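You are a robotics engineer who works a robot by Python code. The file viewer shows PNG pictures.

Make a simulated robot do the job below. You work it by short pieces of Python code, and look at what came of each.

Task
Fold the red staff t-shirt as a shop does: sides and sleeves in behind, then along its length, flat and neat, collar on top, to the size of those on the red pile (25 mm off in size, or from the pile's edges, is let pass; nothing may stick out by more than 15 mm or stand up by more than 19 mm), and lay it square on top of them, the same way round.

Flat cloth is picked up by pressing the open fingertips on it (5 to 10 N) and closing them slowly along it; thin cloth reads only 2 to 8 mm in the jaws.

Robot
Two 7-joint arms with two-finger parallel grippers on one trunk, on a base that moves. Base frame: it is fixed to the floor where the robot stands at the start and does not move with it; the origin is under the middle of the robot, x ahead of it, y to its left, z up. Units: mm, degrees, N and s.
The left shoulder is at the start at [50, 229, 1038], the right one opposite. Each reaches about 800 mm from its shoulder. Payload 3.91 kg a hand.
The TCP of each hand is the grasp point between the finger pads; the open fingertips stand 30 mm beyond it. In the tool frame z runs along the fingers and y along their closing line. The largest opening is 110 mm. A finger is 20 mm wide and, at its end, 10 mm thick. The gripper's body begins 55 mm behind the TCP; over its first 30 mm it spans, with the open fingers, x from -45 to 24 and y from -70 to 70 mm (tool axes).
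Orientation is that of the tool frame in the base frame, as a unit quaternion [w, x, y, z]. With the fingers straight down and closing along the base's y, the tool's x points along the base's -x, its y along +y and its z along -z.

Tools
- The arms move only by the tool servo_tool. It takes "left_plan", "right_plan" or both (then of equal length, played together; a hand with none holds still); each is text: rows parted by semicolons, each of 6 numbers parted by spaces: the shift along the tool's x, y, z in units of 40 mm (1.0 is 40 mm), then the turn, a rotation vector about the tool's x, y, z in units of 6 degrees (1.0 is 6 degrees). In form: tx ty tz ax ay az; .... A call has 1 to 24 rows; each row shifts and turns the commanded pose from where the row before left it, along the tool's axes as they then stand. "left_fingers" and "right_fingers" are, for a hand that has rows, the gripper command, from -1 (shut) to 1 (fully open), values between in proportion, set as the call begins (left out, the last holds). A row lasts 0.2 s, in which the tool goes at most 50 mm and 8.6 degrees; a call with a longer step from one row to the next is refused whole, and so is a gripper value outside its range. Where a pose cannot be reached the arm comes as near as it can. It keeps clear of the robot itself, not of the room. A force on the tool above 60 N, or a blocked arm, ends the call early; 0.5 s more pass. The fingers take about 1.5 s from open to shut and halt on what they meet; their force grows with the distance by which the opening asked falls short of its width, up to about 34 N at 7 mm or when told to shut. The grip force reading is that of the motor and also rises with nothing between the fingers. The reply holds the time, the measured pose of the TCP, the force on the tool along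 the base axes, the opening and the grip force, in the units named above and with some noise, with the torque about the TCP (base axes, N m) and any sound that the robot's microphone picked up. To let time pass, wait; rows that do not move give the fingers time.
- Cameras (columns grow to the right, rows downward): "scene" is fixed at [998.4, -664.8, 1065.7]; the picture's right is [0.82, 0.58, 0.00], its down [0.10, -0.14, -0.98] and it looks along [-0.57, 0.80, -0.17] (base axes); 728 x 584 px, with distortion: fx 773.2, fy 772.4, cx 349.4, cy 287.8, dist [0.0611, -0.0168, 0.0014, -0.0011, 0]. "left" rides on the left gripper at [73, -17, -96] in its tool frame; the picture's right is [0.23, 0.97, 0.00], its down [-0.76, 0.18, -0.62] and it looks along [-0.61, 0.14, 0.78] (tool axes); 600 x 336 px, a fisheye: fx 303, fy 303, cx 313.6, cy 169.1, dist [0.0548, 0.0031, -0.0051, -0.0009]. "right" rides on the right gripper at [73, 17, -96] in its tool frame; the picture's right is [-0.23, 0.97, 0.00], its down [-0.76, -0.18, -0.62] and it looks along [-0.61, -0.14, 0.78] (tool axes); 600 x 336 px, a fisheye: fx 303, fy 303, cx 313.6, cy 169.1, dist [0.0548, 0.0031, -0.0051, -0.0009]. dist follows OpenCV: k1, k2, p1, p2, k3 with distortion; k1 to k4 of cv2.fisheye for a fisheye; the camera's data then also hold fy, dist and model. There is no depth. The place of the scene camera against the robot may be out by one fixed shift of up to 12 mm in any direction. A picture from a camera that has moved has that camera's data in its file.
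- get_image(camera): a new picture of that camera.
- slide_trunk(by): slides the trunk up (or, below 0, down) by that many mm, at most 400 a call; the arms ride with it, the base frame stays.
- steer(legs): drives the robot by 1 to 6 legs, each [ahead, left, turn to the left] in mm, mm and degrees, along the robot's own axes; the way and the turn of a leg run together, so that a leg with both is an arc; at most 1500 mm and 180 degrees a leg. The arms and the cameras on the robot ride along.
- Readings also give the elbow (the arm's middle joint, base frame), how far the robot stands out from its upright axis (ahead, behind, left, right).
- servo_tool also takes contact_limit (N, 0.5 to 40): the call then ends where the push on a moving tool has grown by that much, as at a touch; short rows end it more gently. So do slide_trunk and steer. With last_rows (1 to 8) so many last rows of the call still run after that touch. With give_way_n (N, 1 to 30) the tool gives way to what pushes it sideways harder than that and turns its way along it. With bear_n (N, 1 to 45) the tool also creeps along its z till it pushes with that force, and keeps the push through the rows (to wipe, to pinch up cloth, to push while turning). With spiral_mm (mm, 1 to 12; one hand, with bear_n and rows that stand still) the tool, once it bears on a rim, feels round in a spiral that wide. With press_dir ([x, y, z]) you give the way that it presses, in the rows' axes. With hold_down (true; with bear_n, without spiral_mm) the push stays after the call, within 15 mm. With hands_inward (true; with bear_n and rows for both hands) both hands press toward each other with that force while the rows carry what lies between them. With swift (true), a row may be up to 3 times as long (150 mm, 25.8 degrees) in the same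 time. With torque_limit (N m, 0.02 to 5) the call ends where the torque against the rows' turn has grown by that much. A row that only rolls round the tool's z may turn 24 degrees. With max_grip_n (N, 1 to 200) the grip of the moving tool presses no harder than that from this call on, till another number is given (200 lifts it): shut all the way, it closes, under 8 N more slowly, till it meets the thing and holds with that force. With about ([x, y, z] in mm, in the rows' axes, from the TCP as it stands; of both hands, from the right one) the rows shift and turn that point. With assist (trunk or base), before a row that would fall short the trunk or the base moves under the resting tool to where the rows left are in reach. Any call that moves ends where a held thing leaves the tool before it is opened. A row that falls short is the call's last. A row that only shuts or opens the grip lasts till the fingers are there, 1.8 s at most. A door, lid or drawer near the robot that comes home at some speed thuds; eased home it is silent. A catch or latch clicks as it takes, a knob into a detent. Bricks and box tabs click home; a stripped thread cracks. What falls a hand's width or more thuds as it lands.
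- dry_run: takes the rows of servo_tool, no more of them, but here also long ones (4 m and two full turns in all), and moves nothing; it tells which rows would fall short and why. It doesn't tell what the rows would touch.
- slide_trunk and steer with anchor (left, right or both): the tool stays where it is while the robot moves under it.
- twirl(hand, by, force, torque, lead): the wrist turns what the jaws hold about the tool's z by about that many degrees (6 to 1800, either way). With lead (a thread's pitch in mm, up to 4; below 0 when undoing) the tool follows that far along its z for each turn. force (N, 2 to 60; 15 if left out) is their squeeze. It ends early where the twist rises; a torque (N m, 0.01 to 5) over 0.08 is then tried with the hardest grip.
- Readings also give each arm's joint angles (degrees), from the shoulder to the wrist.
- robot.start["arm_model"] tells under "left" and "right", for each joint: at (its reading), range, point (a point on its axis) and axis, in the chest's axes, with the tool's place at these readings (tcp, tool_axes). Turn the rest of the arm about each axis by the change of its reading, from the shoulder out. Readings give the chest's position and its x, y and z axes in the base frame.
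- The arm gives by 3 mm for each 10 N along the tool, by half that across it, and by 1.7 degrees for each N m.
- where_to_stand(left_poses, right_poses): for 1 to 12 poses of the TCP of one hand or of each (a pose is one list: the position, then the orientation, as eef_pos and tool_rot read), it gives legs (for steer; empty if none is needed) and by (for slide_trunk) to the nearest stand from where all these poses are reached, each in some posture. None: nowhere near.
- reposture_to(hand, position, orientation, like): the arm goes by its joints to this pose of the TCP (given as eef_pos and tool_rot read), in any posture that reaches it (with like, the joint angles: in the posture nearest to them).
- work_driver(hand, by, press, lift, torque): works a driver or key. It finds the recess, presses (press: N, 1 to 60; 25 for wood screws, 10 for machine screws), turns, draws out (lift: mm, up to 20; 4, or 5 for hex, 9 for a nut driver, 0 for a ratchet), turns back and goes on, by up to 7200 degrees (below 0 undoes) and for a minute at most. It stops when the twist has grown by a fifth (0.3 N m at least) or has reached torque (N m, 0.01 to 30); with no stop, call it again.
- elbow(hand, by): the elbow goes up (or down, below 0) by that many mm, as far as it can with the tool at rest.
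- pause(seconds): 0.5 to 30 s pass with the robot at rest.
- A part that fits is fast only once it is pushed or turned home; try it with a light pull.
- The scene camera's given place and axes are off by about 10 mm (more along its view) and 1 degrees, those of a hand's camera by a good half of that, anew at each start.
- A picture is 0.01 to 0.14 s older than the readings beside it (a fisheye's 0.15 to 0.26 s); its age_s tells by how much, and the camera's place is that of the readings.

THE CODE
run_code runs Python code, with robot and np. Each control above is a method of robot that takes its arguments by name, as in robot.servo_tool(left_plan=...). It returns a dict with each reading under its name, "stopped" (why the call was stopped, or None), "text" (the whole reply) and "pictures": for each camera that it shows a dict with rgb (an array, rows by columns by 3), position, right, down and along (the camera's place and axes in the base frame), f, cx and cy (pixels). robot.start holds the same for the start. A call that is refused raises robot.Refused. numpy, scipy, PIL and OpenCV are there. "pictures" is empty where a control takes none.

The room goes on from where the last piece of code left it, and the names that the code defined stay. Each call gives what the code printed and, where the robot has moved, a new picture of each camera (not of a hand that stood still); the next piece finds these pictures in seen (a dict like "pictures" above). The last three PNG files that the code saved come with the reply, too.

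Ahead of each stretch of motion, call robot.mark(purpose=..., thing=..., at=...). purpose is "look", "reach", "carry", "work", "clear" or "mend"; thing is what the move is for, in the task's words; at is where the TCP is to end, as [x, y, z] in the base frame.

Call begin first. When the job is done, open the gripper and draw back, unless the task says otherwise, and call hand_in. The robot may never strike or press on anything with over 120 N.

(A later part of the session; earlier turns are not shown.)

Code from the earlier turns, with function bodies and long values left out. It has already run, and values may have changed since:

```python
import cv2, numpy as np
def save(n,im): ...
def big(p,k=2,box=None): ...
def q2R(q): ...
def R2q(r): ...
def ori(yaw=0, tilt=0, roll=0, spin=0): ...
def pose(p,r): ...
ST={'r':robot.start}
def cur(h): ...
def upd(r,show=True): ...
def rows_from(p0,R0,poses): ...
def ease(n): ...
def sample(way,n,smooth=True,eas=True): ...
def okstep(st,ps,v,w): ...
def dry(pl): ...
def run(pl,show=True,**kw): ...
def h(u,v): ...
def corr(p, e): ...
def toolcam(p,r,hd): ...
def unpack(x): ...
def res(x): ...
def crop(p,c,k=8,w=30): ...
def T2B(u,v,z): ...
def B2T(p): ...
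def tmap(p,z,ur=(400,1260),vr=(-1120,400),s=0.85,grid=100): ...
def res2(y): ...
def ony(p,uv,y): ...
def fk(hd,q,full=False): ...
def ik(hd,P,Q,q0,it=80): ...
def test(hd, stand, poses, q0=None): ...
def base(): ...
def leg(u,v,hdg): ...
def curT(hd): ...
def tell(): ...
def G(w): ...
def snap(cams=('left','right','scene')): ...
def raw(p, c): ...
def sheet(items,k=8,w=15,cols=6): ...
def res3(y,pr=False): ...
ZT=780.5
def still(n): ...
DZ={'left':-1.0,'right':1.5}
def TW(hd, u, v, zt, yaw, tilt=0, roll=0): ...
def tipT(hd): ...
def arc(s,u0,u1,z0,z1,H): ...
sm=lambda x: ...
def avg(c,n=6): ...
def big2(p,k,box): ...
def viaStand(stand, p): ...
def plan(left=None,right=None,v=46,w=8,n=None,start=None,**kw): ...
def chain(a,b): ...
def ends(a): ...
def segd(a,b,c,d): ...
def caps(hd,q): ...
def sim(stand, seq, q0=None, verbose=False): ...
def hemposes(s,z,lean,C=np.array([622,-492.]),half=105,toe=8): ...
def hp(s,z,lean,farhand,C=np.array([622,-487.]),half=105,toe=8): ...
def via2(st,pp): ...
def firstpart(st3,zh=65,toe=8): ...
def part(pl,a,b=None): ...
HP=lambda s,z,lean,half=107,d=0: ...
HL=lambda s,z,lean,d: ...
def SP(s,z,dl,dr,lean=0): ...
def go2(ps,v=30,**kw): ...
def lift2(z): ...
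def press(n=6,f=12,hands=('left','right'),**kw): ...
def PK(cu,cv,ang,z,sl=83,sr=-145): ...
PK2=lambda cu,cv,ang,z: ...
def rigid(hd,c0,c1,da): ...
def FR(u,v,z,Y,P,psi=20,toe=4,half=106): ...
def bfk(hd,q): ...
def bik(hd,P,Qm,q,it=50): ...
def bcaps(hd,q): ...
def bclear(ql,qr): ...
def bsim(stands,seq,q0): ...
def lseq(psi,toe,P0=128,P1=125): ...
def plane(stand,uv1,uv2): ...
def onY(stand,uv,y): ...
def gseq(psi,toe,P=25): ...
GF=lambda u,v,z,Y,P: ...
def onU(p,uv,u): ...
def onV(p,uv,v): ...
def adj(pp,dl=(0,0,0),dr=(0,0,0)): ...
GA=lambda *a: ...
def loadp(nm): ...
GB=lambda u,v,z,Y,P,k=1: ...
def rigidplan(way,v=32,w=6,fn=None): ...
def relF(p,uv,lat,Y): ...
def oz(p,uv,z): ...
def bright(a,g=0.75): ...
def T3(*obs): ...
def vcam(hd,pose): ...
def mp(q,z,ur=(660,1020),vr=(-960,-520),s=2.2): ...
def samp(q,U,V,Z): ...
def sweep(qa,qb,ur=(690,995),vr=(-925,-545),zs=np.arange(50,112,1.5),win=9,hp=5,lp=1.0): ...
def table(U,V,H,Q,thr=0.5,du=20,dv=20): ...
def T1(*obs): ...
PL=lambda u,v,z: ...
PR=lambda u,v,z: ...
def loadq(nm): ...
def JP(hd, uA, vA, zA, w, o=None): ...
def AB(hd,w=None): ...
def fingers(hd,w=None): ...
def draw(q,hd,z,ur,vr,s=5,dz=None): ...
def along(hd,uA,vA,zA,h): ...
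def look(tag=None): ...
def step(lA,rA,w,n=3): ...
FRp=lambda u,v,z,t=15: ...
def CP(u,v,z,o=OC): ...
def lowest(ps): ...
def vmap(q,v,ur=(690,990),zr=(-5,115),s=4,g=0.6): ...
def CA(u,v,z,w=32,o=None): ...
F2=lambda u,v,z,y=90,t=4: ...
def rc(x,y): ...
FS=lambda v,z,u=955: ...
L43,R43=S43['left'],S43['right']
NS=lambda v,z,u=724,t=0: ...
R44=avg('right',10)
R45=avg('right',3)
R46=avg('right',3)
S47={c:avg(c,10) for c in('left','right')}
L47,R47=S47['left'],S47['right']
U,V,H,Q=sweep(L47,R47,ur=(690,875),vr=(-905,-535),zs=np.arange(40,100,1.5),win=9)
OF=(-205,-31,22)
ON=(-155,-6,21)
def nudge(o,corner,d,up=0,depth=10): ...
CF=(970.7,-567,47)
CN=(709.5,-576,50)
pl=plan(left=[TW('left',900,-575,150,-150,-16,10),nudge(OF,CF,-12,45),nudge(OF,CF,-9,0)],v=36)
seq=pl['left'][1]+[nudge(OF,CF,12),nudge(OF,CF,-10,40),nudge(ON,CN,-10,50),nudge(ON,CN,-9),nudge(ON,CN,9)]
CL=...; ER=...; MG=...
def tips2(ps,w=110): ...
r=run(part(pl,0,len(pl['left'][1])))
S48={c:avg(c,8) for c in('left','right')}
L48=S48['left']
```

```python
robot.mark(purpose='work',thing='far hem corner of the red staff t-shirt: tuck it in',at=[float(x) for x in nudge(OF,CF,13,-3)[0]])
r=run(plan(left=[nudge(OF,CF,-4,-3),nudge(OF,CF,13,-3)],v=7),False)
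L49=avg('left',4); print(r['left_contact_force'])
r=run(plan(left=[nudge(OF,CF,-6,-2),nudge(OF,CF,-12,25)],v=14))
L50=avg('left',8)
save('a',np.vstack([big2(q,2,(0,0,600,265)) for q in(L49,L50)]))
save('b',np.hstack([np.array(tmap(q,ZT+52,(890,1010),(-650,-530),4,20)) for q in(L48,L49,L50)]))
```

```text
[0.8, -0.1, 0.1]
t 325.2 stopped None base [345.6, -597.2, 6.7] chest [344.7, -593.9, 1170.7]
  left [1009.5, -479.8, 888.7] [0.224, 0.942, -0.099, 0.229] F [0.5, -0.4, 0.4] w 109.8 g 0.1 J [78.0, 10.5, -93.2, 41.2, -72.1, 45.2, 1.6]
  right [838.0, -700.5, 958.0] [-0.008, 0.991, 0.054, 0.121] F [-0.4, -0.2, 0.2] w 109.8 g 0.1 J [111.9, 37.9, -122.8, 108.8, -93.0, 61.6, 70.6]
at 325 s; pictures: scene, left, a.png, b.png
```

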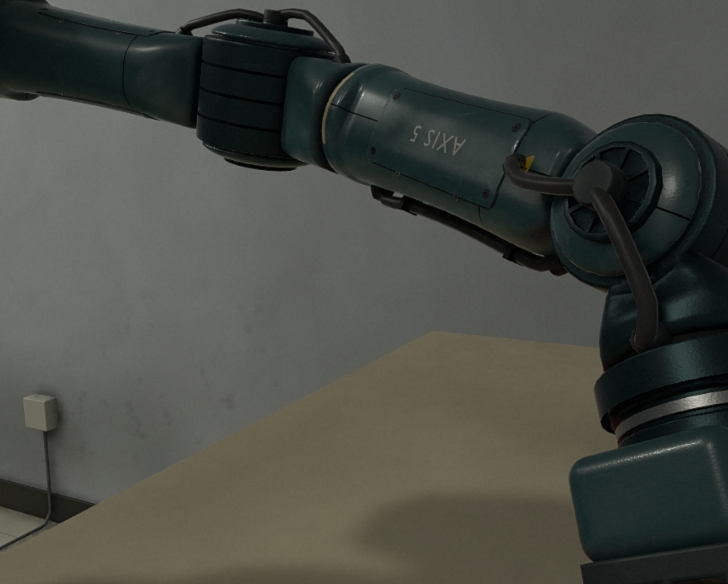

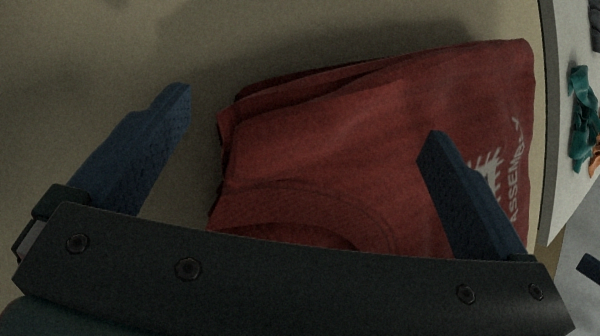

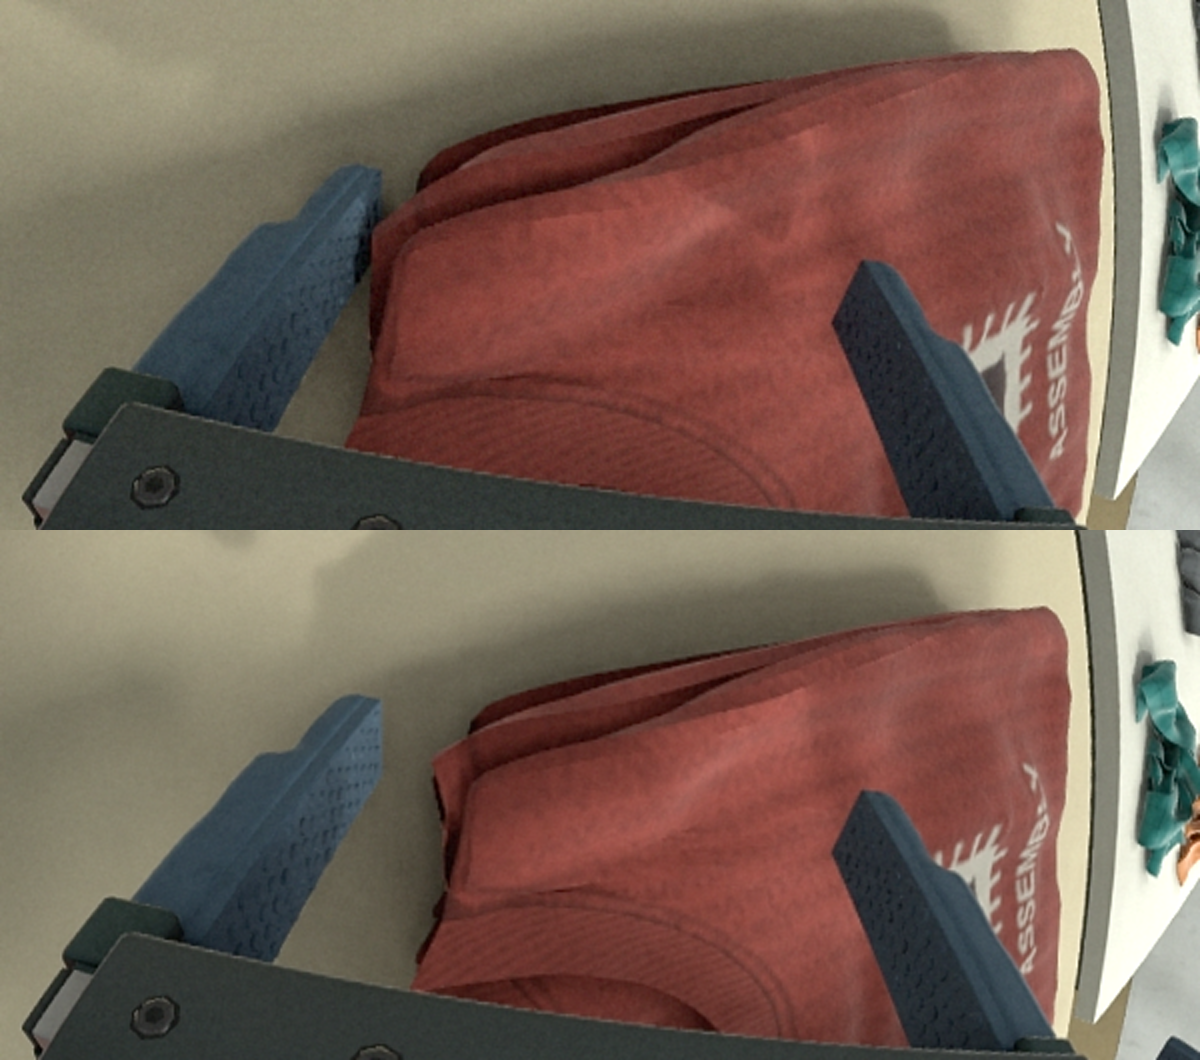

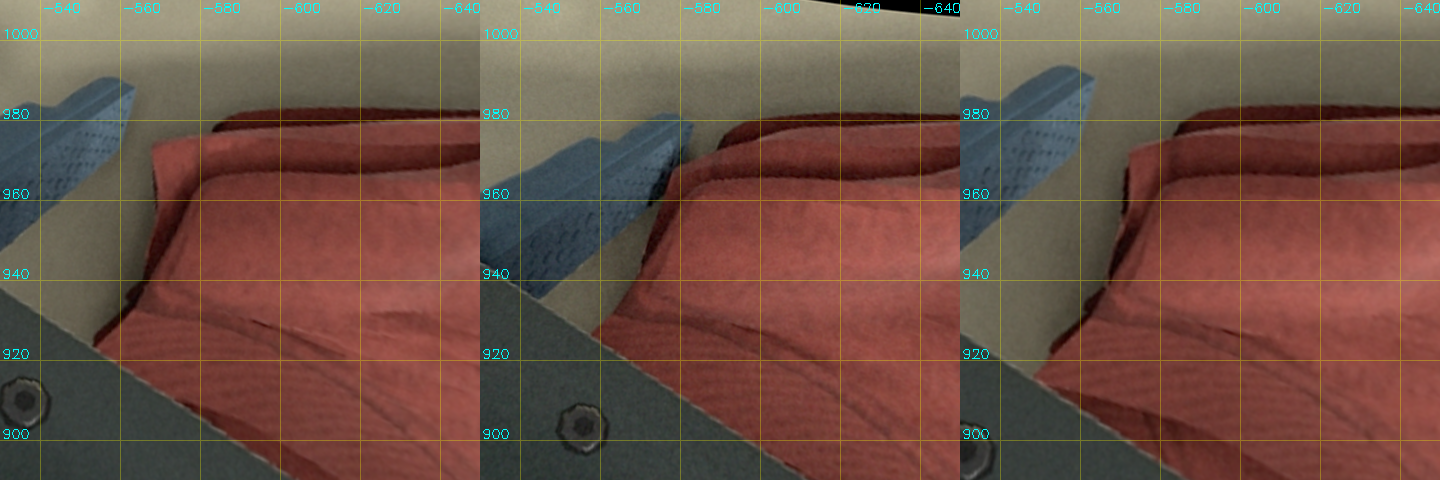

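```python
r=run(plan(left=[nudge(OF,CF,-2,-1),nudge(OF,CF,18,-1)],v=10),False)
L51=avg('left',3); print(r['left_contact_force'])
r=run(plan(left=[nudge(OF,CF,-4,0),nudge(OF,CF,-10,40)],v=20),False)
L52=avg('left',8)
robot.mark(purpose='reach',thing='near hem corner of the red staff t-shirt',at=[float(x) for x in nudge(ON,CN,-11,-1)[0]])
pl=plan(left=[TW('left',850,-600,140,-180,-18,21),nudge(ON,CN,-14,52),nudge(ON,CN,-11,-1)],v=36)
r=dry(pl); assert 'fall short' not in r['text']
print([tips2(x) for x in pl['left'][1]])
k=int(np.argmin([abs(B2T(x[0])[0]-830) for x in pl['left'][1]]))+1
save('b',np.hstack([np.array(tmap(q,ZT+52,(890,1010),(-650,-530),4,20)) for q in(L50,L51,L52)]))
save('a',big2(L52,2,(0,0,600,265)))
```

```text
[0.9, -0.2, 0.7]
every row is in reach
[[[927, -654, 128], [966, -560, 86]], [[911, -653, 141], [941, -556, 99]], [[892, -653, 151], [913, -553, 110]], [[873, -652, 158], [884, -551, 117]], [[853, -651, 160], [854, -549, 120]], [[828, -652, 159], [820, -550, 119]], [[798, -654, 155], [779, -553, 114]], [[769, -657, 148], [741, -558, 108]], [[751, -659, 139], [714, -563, 99]], [[749, -660, 126], [706, -567, 86]], [[750, -662, 96], [706, -568, 57]], [[751, -662, 79], [707, -569, 40]]]
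at 329 s; pictures: scene, left, b.png, a.png
```

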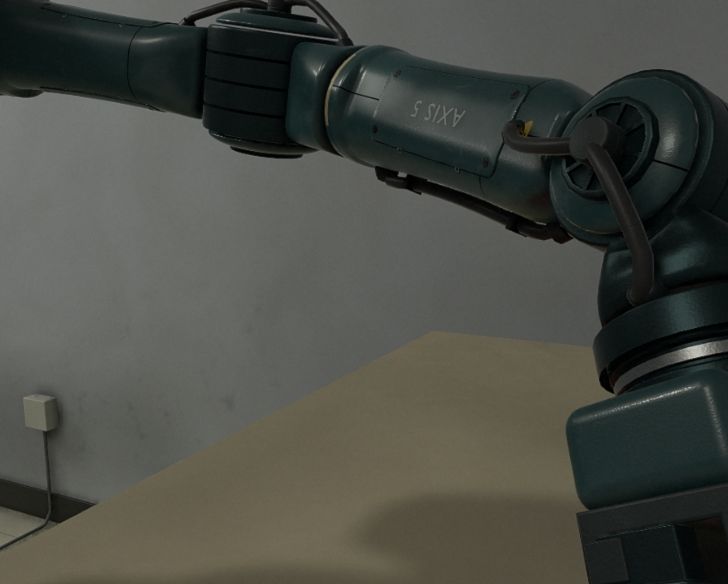

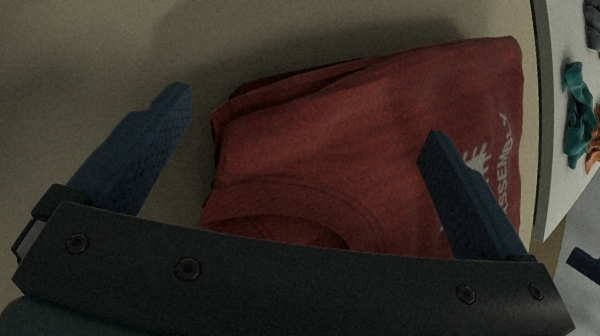

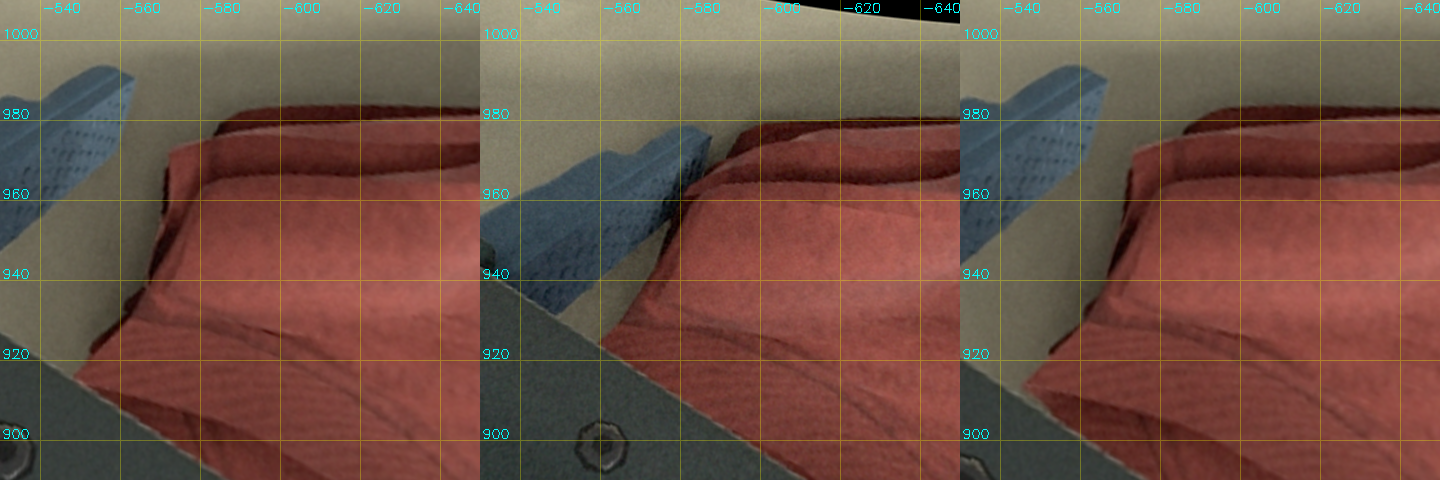

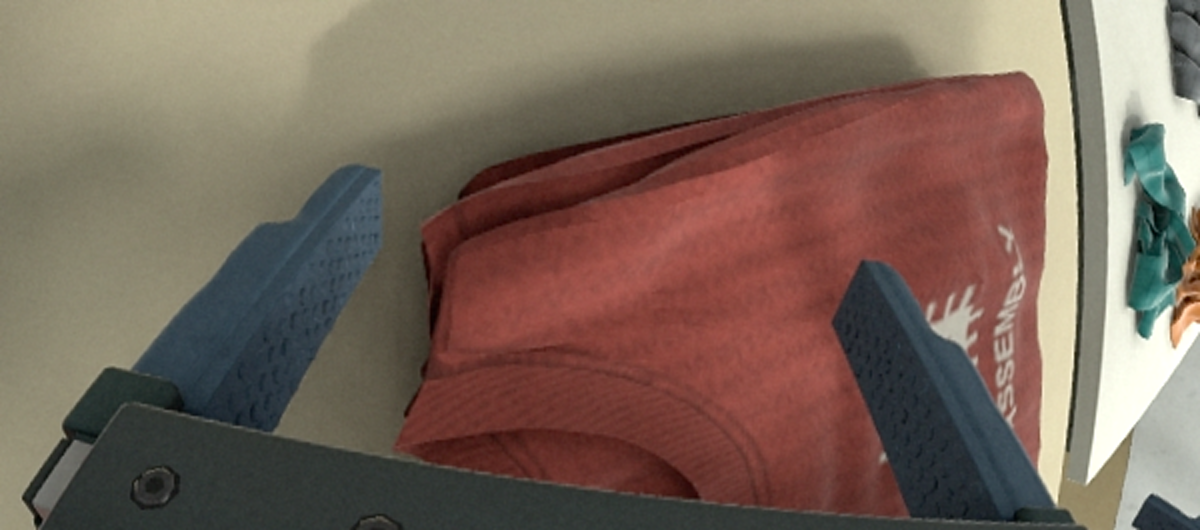

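```python
pl=plan(left=[TW('left',850,-600,140,-180,-18,21),nudge(ON,CN,-14,45)],v=36)
r=run(pl)
S53={c:avg(c,8) for c in('left','right')}; L53=S53['left']
print(np.round(B2T(L53['position'])-[0,0,ZT]))
save('a',big2(L53,2,(0,0,600,280)))
save('b',np.hstack([np.array(tmap(L53,ZT+z,(685,805),(-650,-530),5,20)) for z in(50,58)]))
U,V,H,Q=sweep(L53,S53['right'],ur=(690,875),vr=(-915,-535),zs=np.arange(40,100,1.5),win=9); table(U,V,H,Q,0.45,10)
```

```text
t 330.8 stopped None base [345.7, -597.2, 6.7] chest [344.7, -594.0, 1170.7]
  left [784.7, -517.8, 911.5] [0.161, 0.943, 0.273, 0.102] F [0.4, -0.6, 0.4] w 109.8 g 0.1 J [99.5, 25.0, -116.6, 108.3, -104.2, 48.2, 114.9]
  right [838.0, -700.5, 958.0] [-0.008, 0.991, 0.054, 0.121] F [-0.4, -0.2, 0.2] w 109.8 g 0.0 J [111.9, 37.9, -122.8, 108.8, -93.0, 61.6, 70.6]
[ 754. -536.  219.]
   u\v -540 -560 -580 -600 -620 -640 -660 -680 -700 -720 -740 -760 -780 -800 -820 -840 -860 -880 -900
   870    .    .    .    .    .    .    .    .    .    .    .    .    .    .    .    .    .    .    .
   860    .    .    .    .    .    .    .    .    .    .    .    .    .    .    .    .    .    .    .
   850    .    .    .    .    .    .    .    .    .    .    .    .    .    .    .    .    .    .    .
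   840    .    .    .    .    .    .    .    .    .    .    .    .    .    .    .    .    .    .    .
   830    .    .    .    .    .    .    .    .   83    .    .    .    .    .    .    .    .    .    .
   820    .    .    .    .    .    .    .    .   83    .    .    .   44    .    .    .    .    .    .
   810    .    .    .    .   80    .    .    .   83    .    .    .   44    .    .    .    .    .    .
   800    .    .    .    .   80    .    .    .    .    .    .    .   44    .    .    .    .    .   59
   790    .    .    .    .   79    .    .    .    .    .    .    .   44    .    .    .    .   89   61
   780    .    .   95    .    .    .    .    .    .    .    .    .    .    .    .    .    .   89   61
   770    .    .   95    .    .    .   83    .    .    .    .    .    .    .    .    .    .    .   61
   760    .    .    .    .   77   85   89    .    .    .    .    .    .   79   41    .    .    .    .
   750    .    .    .    .   77    .   91    .    .    .    .    .   82    .    .    .    .    .    .
   740    .    .    .    .    .    .    .    .    .    .    .    .    .    .    .    .    .    .    .
   730    .    .    .    .    .    .    .    .    .    .    .    .    .    .    .    .    .    .    .
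   720    .    .    .    .    .    .    .    .    .    .    .    .    .    .    .    .    .    .    .
   710    .    .    .    .    .    .    .    .    .    .    .    .    .    .    .    .    .    .    .
   700    .    .    .    .    .    .    .   43   43   43   43   40    .    .    .    .    .    .    .
at 331 s; pictures: scene, left, a.png, b.png
```

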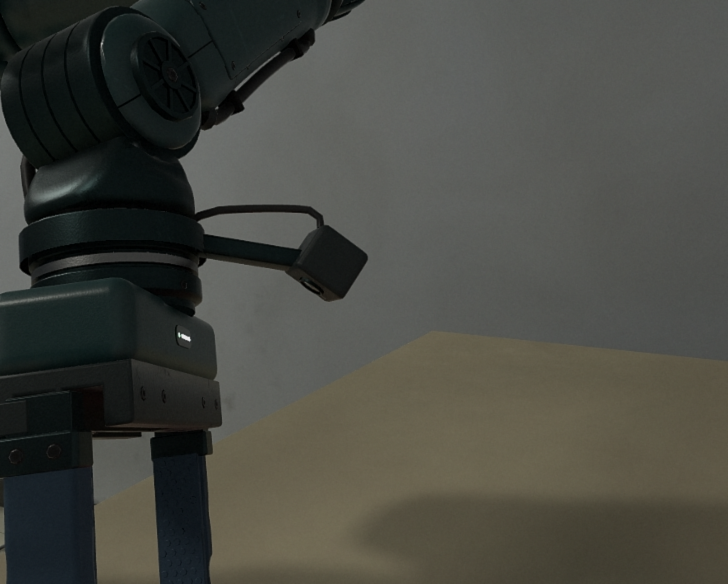

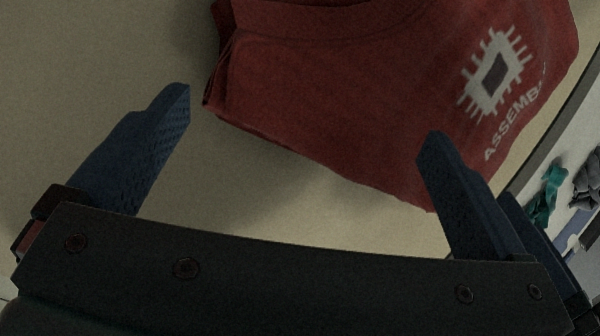

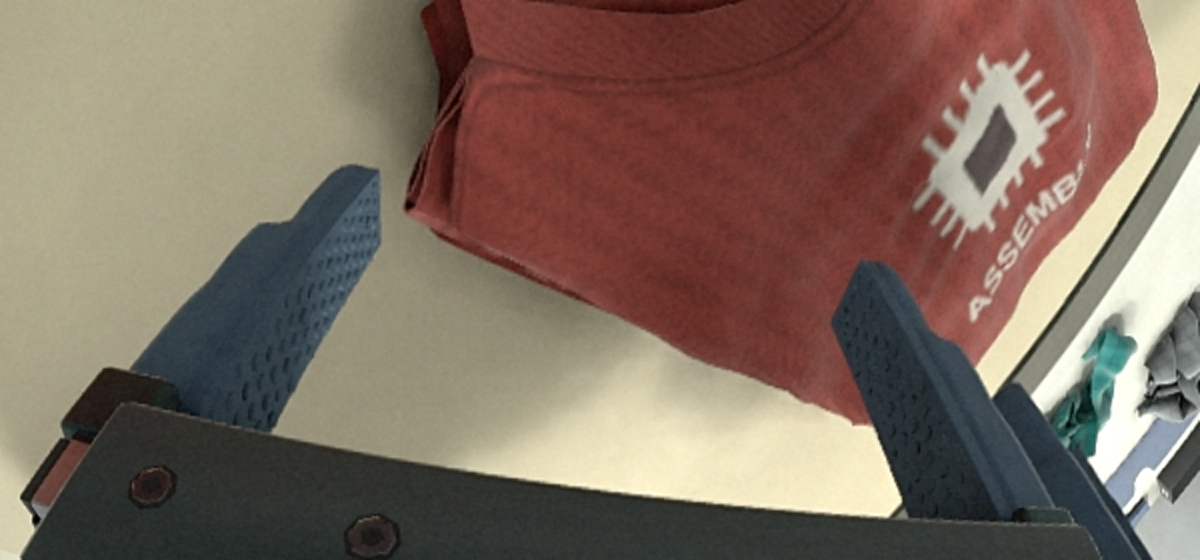

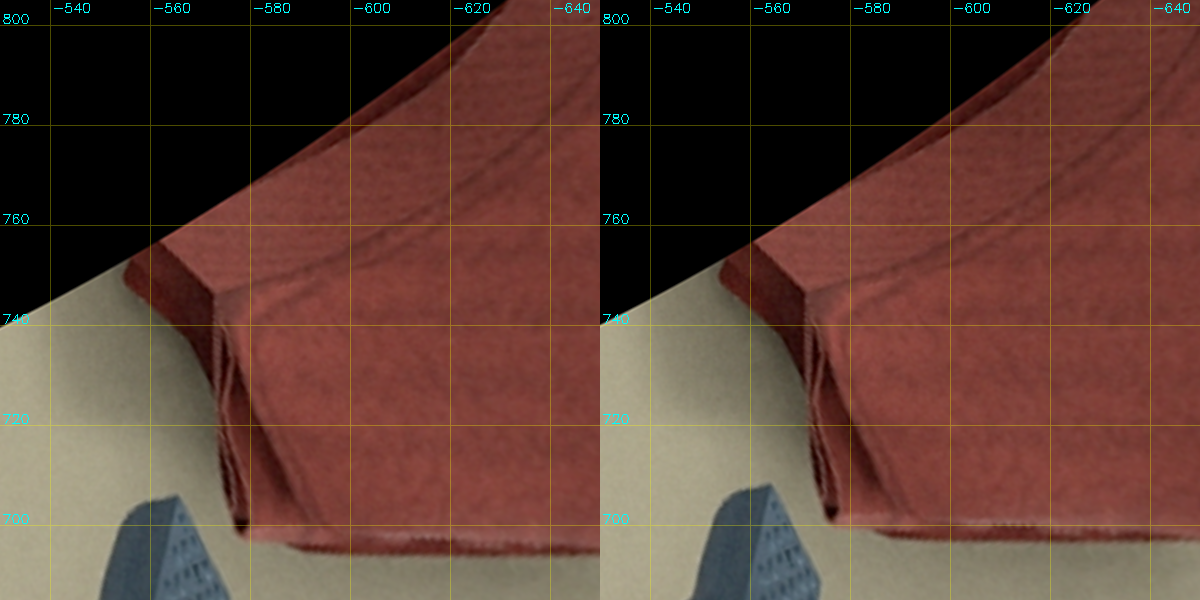

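```python
L53=avg('left',6); c=oz(L53,np.array([(406,208)])/2,50)[0]; print(c,np.round(B2T(L53['position'])-[0,0,ZT]),AB('left'))
CN=(float(c[0])+4,float(c[1])+1,49)
pl=plan(left=[nudge(ON,CN,-11,20),nudge(ON,CN,-9,-1)],v=16)
r=run(pl,False); L54=avg('left',4)
save('a',np.hstack([draw(L54,'left',50,(680,800),(-650,-530)),big2(L54,3,(130,20,330,220))]))
print(AB('left'))
```

```text
[ 698.8 -578.1   50. ] [ 754. -536.  219.] (array([ 706.5, -566. ,   84.5]), array([ 749. , -659.2,  123.9]))
(array([ 701.1, -571.8,   39.8]), array([ 744.6, -664.5,   79.4]))
at 333 s; pictures: scene, left, a.png
```

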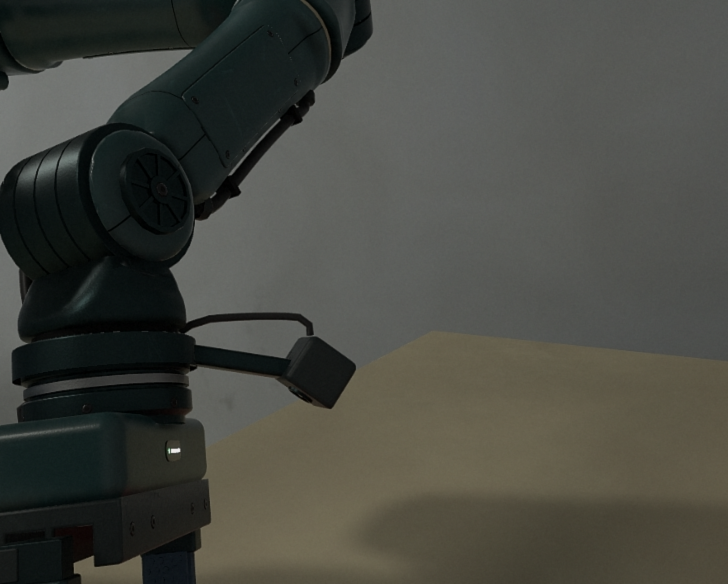

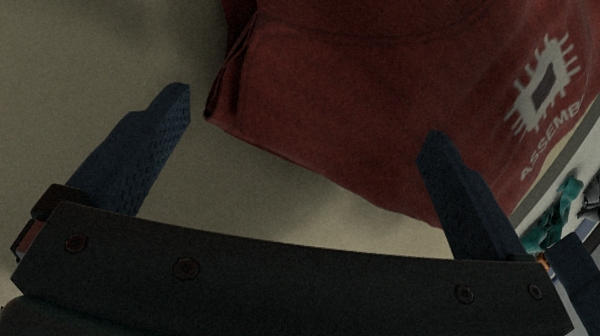

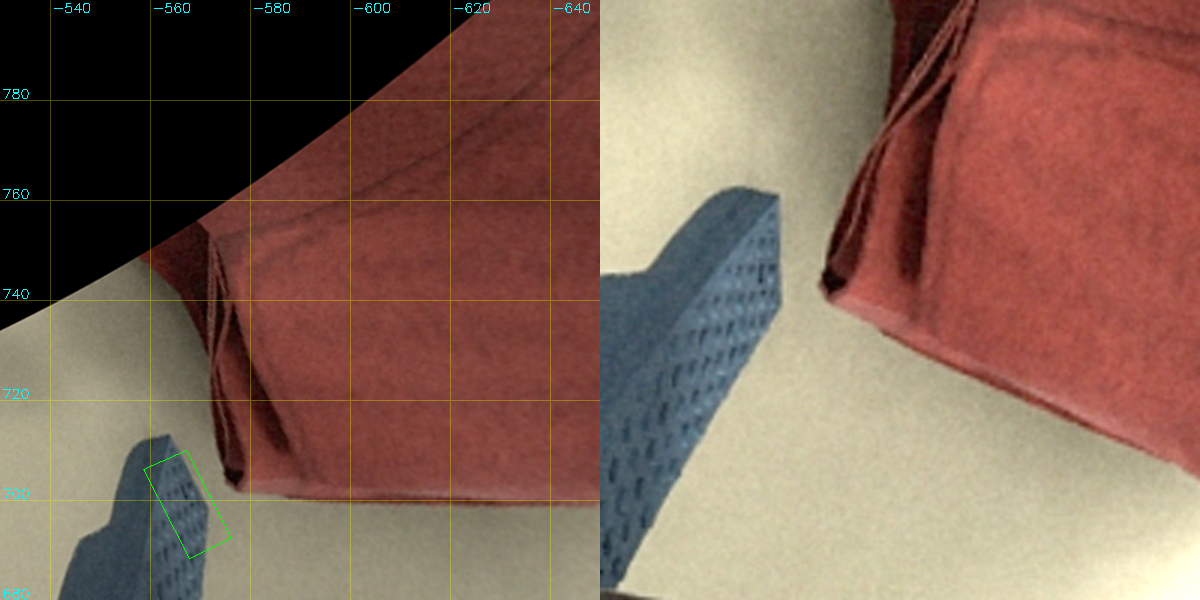

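```python
CN=(703.5,-577,49)
robot.mark(purpose='work',thing='near hem corner and neck point of the red staff t-shirt',at=[float(x) for x in nudge(ON,CN,12,-1)[0]])
r=run(plan(left=[nudge(ON,CN,12,-1)],v=8),False); print(r['left_contact_force'])
NP=lambda u,v,z: JP('left',u,v,z,110,ON)
pl=plan(left=[nudge(ON,CN,-6,0),nudge(ON,CN,-10,42),NP(748,-574,102),NP(768,-578,90)],v=24); r=dry(pl); assert 'fall short' not in r['text']
ER,MG,CL,QS=bsim([tuple(base())+(1170,)],[(x,cur('right')) for x in pl['left'][1]+[NP(768,-570,44)]],{hd:ST['r'][hd+'_joint angles'] for hd in('left','right')}); print(np.round(CL[:,0])); assert CL.min()>15
r=run(pl); L55=avg('left',6)
print(np.round(B2T(L55['position'])-[0,0,ZT]))
save('a',big2(L55,2,(0,0,600,280)))
save('b',np.hstack([draw(L55,'left',z,(685,805),(-650,-530)) for z in(54,72)]))
```

```text
[0.6, 0.1, 0.1]
every row is in reach
[81. 87. 79. 73. 70. 67. 67. 68. 70. 94.]
t 336.0 stopped None base [345.6, -597.2, 6.7] chest [344.6, -593.8, 1170.3]
  left [849.0, -522.4, 916.5] [0.159, 0.943, 0.277, 0.097] F [0.4, -0.3, 0.4] w 109.8 g 0.0 J [97.0, 20.2, -113.3, 92.0, -93.3, 49.1, 100.2]
  right [838.0, -700.4, 958.0] [-0.008, 0.991, 0.054, 0.121] F [-0.5, 0.0, 0.0] w 109.8 g 0.2 J [111.9, 37.9, -122.8, 108.8, -93.0, 61.6, 70.6]
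[ 818. -548.  223.]
at 336 s; pictures: scene, left, a.png, b.png
```

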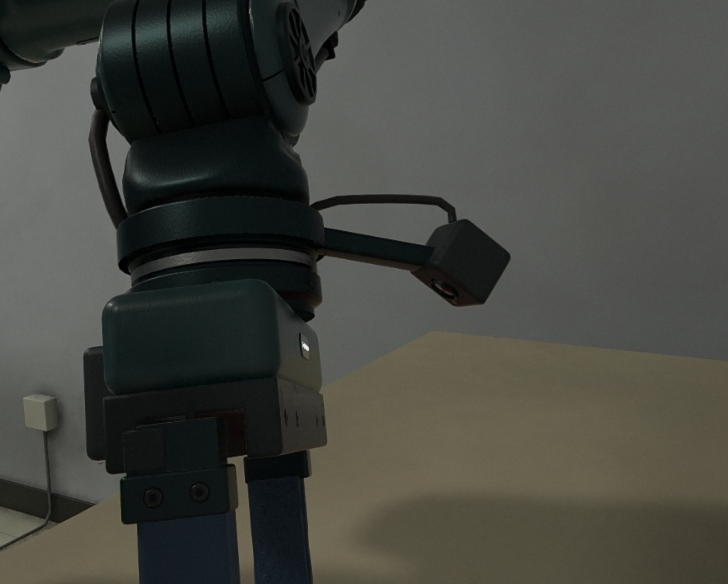

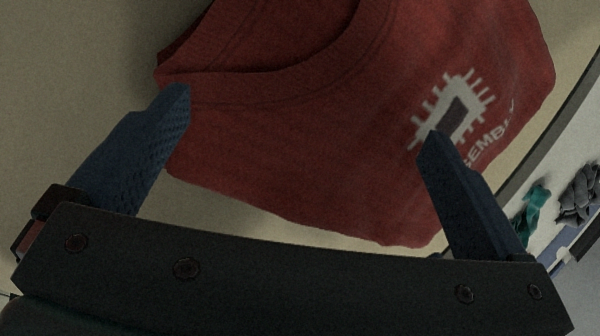

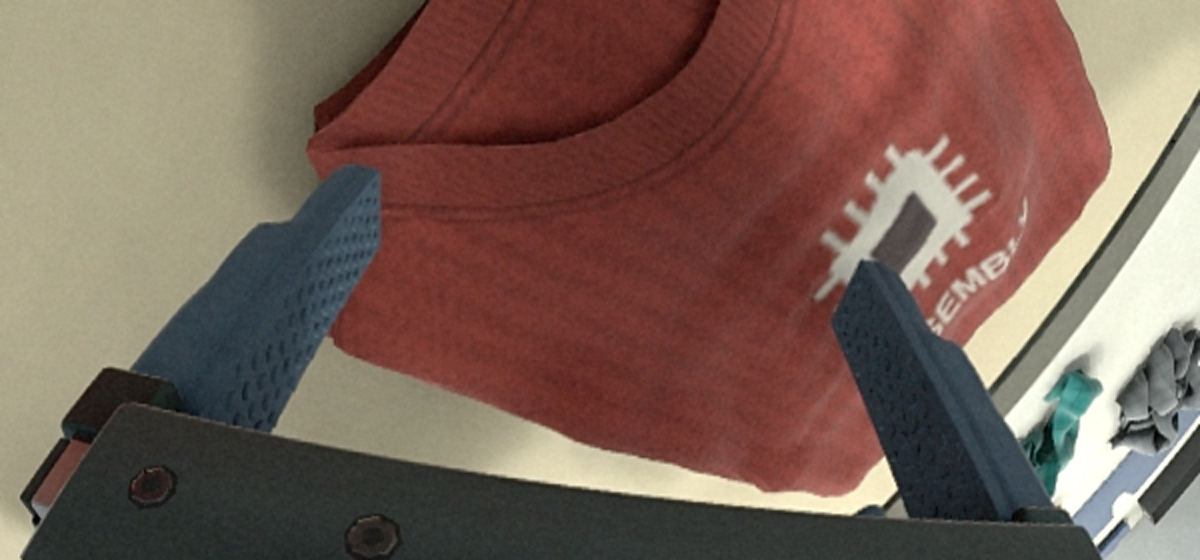

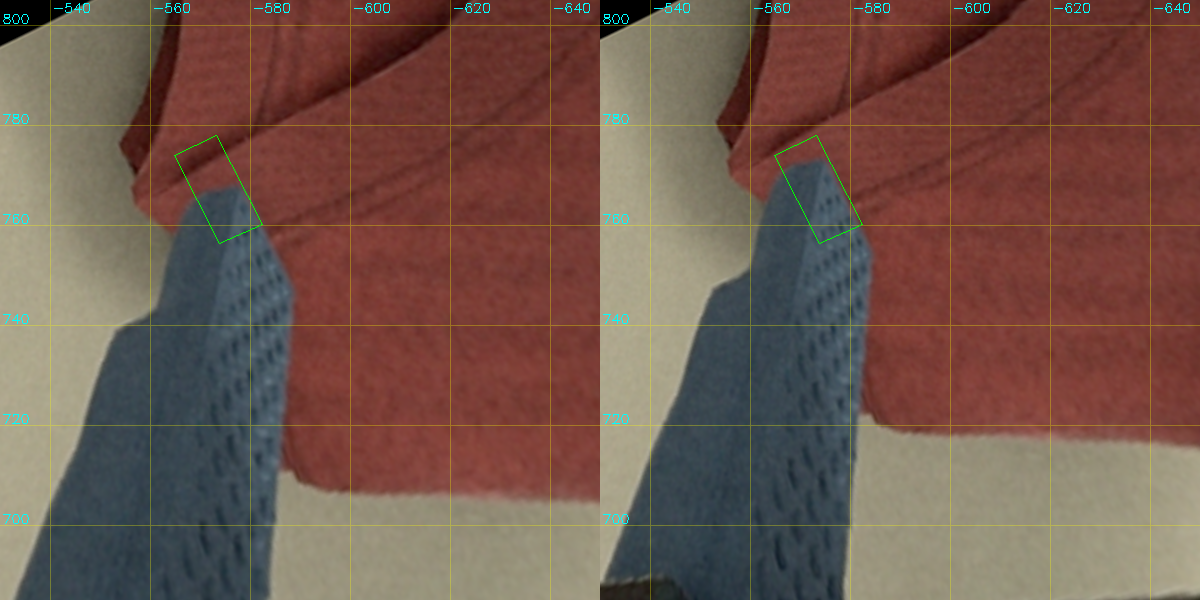

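```python
import inspect
tell()
```

```text
left uvz [ 783.6 -616.2  916.5] z-axis [0.241, -0.275, -0.931] yaw -152.8 elbow [ 618.6 -309.  1199. ]
right uvz [ 752.3 -791.7  958. ] z-axis [0.241, 0.001, -0.971] yaw 179.6 elbow [  567.5 -1033.9  1256.1]
base [ 275.  -632.8    0.1]
at 336 s; pictures: none, as the robot has not moved
```

```python
print(ON)
robot.mark(purpose='work',thing='red staff t-shirt (near neck point)',at=[float(x) for x in NP(769,-568,44)[0]])
pl=plan(left=[NP(769,-572,68),NP(769,-568,44)],v=14)
r=dry(pl); print(r['text'][:300])
if 'fall short' not in r['text']:
    r=run(pl)
    print(r['text'][:900])
```

```text
(-155, -6, 21)
every row is in reach
every row is in reach
t 337.7 stopped None base [345.6, -597.2, 6.7] chest [344.5, -594.0, 1175.8]
  left [847.2, -512.8, 871.1] [0.163, 0.942, 0.277, 0.098] F [0.7, -0.7, 0.5] w 109.8 g 0.0 J [91.6, 20.4, -116.0, 90.1, -98.6, 44.2, 100.9]
  right [837.7, -700.4, 957.6] [-0.008, 0.991, 0.054, 0.121] F [-0.3, -0.2, 0.2] w 109.8 g 0.0 J [111.3, 37.7, -123.2, 108.7, -93.7, 61.0, 71.0]
t: 337.7
left_eef_pos: [847.2, -512.8, 871.1]
left_tool_rot: [0.163, 0.942, 0.277, 0.098]
left_contact_force: [0.7, -0.7, 0.5]
left_wrist_torque: [0.1, 0.09, 0.03]
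left_width: 109.8
left_finger_force: 0.0
left_joint angles: [91.6, 20.4, -116.0, 90.1, -98.6, 44.2, 100.9]
left_elbow: [650.0, -234.0, 1174.9]
right_eef_pos: [837.7, -700.4, 957.6]
right_tool_rot: [-0.008, 0.991, 0.054, 0.121]
right_contact_force: [-0.3, -0.2, 0.2]
right_wrist_torque: [0.01, -0.04, 0.02]
right_width: 109.8
right_finger_force: 0.0
right_joint angles: [111.3, 37.7, -123.2, 108.7, -93.7, 61.0, 71.0]
right_elbow: [683.0, -961.2, 1257.9]
left joints allow a turn about the tool's z of: [270.0, -70.0]
trunk travel left (down, up): [-391.0, 112.0]
robot x, y, heading: [345.6, -597.2, 6.7]
stands out: [570.0, 300.0, 390.0, 470.0]
chest position: [344.5, -594.0, 1175.8]
chest axes: [[0.9927, 0.1208, 0.0002], [-0.1208, 0
at 338 s; pictures: scene, left
```

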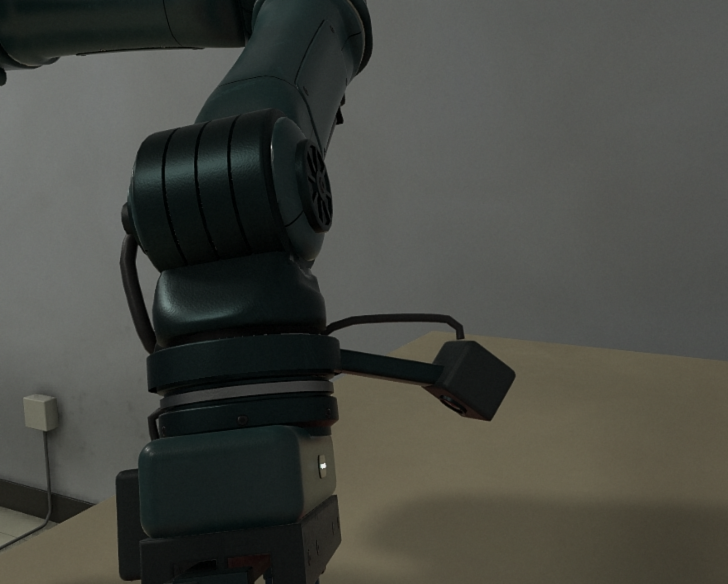

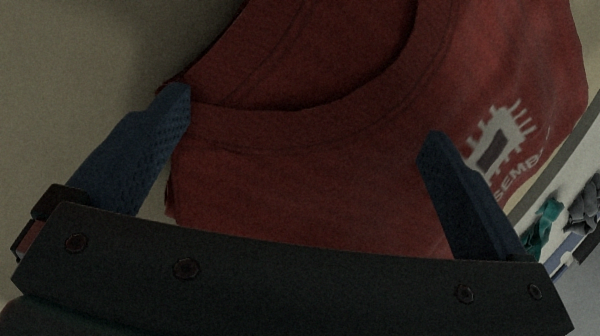

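```python
qL=avg('left',6); qR=avg('right',6)
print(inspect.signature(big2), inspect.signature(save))
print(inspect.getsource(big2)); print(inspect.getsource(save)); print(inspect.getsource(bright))
r=upd(robot.pause(seconds=0.5))
from PIL import Image
Image.fromarray(np.clip(cv2.resize(bright(qL['rgb'],0.6),None,fx=2,fy=2,interpolation=cv2.INTER_CUBIC),0,255).astype('uint8')).save('/tmp/a1.png')
Image.fromarray(np.clip(cv2.resize(bright(qR['rgb'],0.6),None,fx=2,fy=2,interpolation=cv2.INTER_CUBIC),0,255).astype('uint8')).save('/tmp/a2.png')
print(AB('left'))
```

```text
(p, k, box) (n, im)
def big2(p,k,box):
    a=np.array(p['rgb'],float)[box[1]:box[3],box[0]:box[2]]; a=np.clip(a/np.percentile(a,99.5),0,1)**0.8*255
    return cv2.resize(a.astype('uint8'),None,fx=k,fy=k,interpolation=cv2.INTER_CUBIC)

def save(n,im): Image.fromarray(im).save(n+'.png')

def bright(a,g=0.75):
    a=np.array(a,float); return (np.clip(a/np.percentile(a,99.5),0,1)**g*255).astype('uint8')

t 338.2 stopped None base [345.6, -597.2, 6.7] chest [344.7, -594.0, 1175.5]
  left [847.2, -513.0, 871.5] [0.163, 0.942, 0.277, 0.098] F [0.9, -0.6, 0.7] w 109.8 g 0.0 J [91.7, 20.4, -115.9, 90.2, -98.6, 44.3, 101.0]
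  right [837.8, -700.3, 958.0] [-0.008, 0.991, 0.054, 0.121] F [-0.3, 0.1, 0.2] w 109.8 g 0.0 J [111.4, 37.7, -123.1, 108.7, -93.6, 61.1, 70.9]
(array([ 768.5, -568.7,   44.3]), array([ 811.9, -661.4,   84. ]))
at 338 s; pictures: scene, a1.png, a2.png
```

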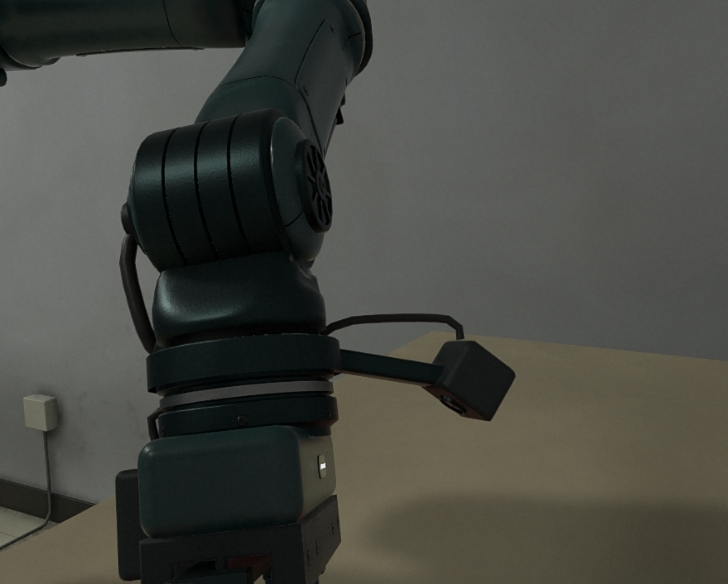

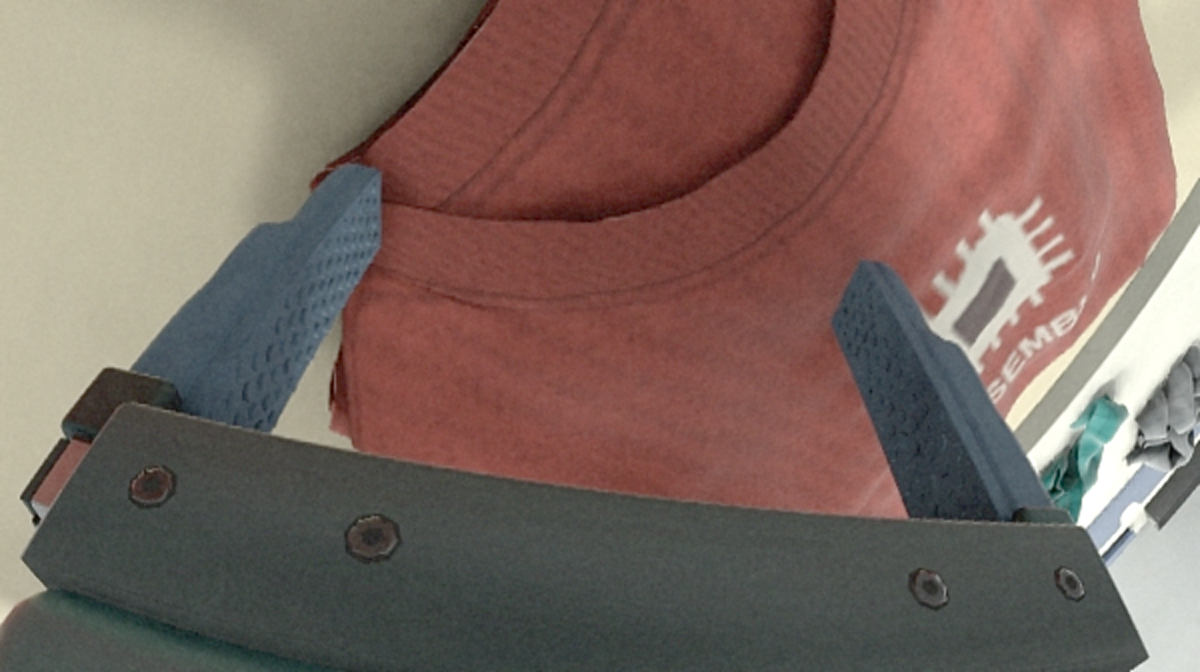

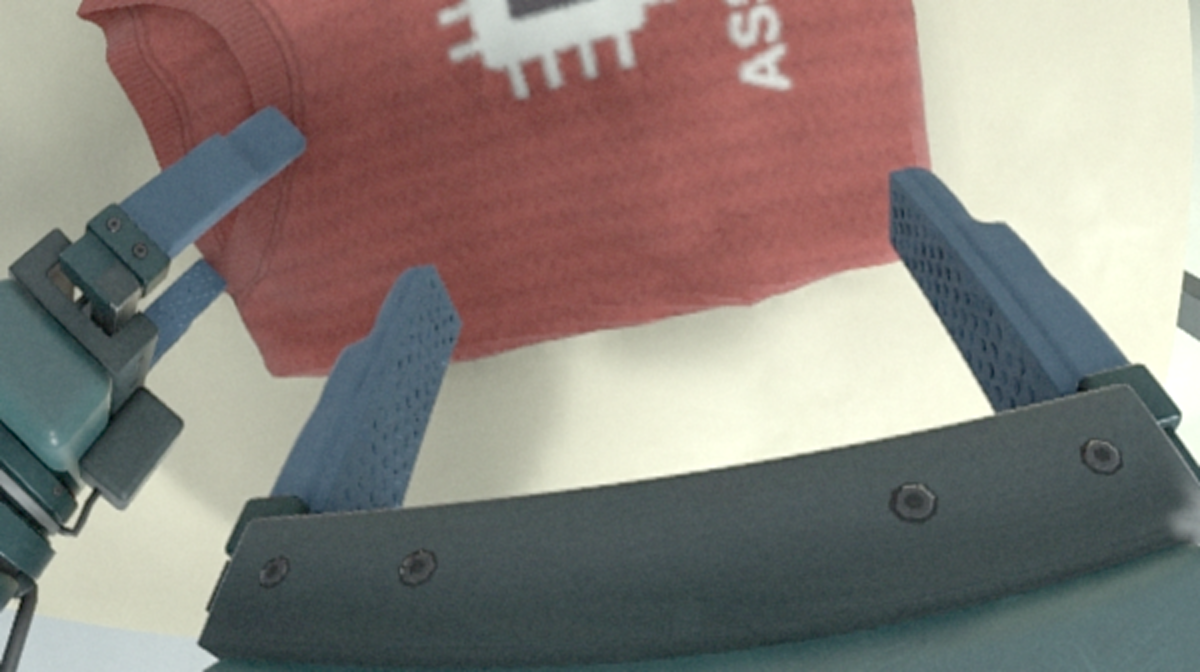

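```python
r=run(plan(left=[NP(769,-568,38)],n=2)); r=upd(robot.servo_tool(left_plan=still(2)))
robot.mark(purpose='clear',thing='red staff t-shirt',at=[float(x) for x in NP(765,-566,110)[0]])
r=run(plan(left=[NP(769,-567,75),NP(765,-566,110)],v=22))
qL2=avg('left',6); qR2=avg('right',6)
for n,q in(('a1',qL2),('a2',qR2)): save('/tmp/'+n,cv2.resize(bright(q['rgb'],0.6),None,fx=2,fy=2,interpolation=cv2.INTER_CUBIC))
```

```text
t 338.9 stopped None base [345.6, -597.2, 6.7] chest [344.6, -594.0, 1175.5]
  left [847.4, -512.7, 865.1] [0.162, 0.942, 0.277, 0.101] F [0.6, -0.8, 1.5] w 109.8 g 0.0 J [91.1, 20.1, -116.4, 89.8, -99.8, 43.8, 101.7]
  right [837.9, -700.5, 958.2] [-0.008, 0.991, 0.054, 0.121] F [-0.4, 0.0, 0.3] w 109.8 g 0.1 J [111.4, 37.7, -123.1, 108.7, -93.6, 61.1, 70.9]
t 339.5 stopped None base [345.6, -597.2, 6.7] chest [344.6, -594.0, 1175.5]
  left [847.4, -512.7, 865.2] [0.162, 0.942, 0.277, 0.101] F [0.5, -0.7, 1.4] w 109.8 g 0.1 J [91.1, 20.1, -116.4, 89.8, -99.8, 43.8, 101.7]
  right [837.9, -700.5, 958.1] [-0.008, 0.991, 0.054, 0.121] F [-0.5, -0.1, 0.2] w 109.8 g 0.0 J [111.4, 37.7, -123.1, 108.7, -93.6, 61.1, 70.9]
t 341.1 stopped None base [345.6, -597.2, 6.7] chest [344.5, -593.8, 1167.6]
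  left [843.7, -510.5, 936.3] [0.159, 0.943, 0.277, 0.098] F [0.6, -0.5, 0.2] w 109.8 g 0.1 J [98.9, 23.3, -111.4, 95.1, -92.3, 51.7, 99.4]
  right [837.9, -700.5, 958.0] [-0.008, 0.991, 0.054, 0.121] F [-0.3, -0.4, 0.1] w 109.8 g 0.1 J [112.4, 37.9, -122.9, 108.9, -92.5, 61.7, 70.4]
at 341 s; pictures: scene, left, a1.png, a2.png
```

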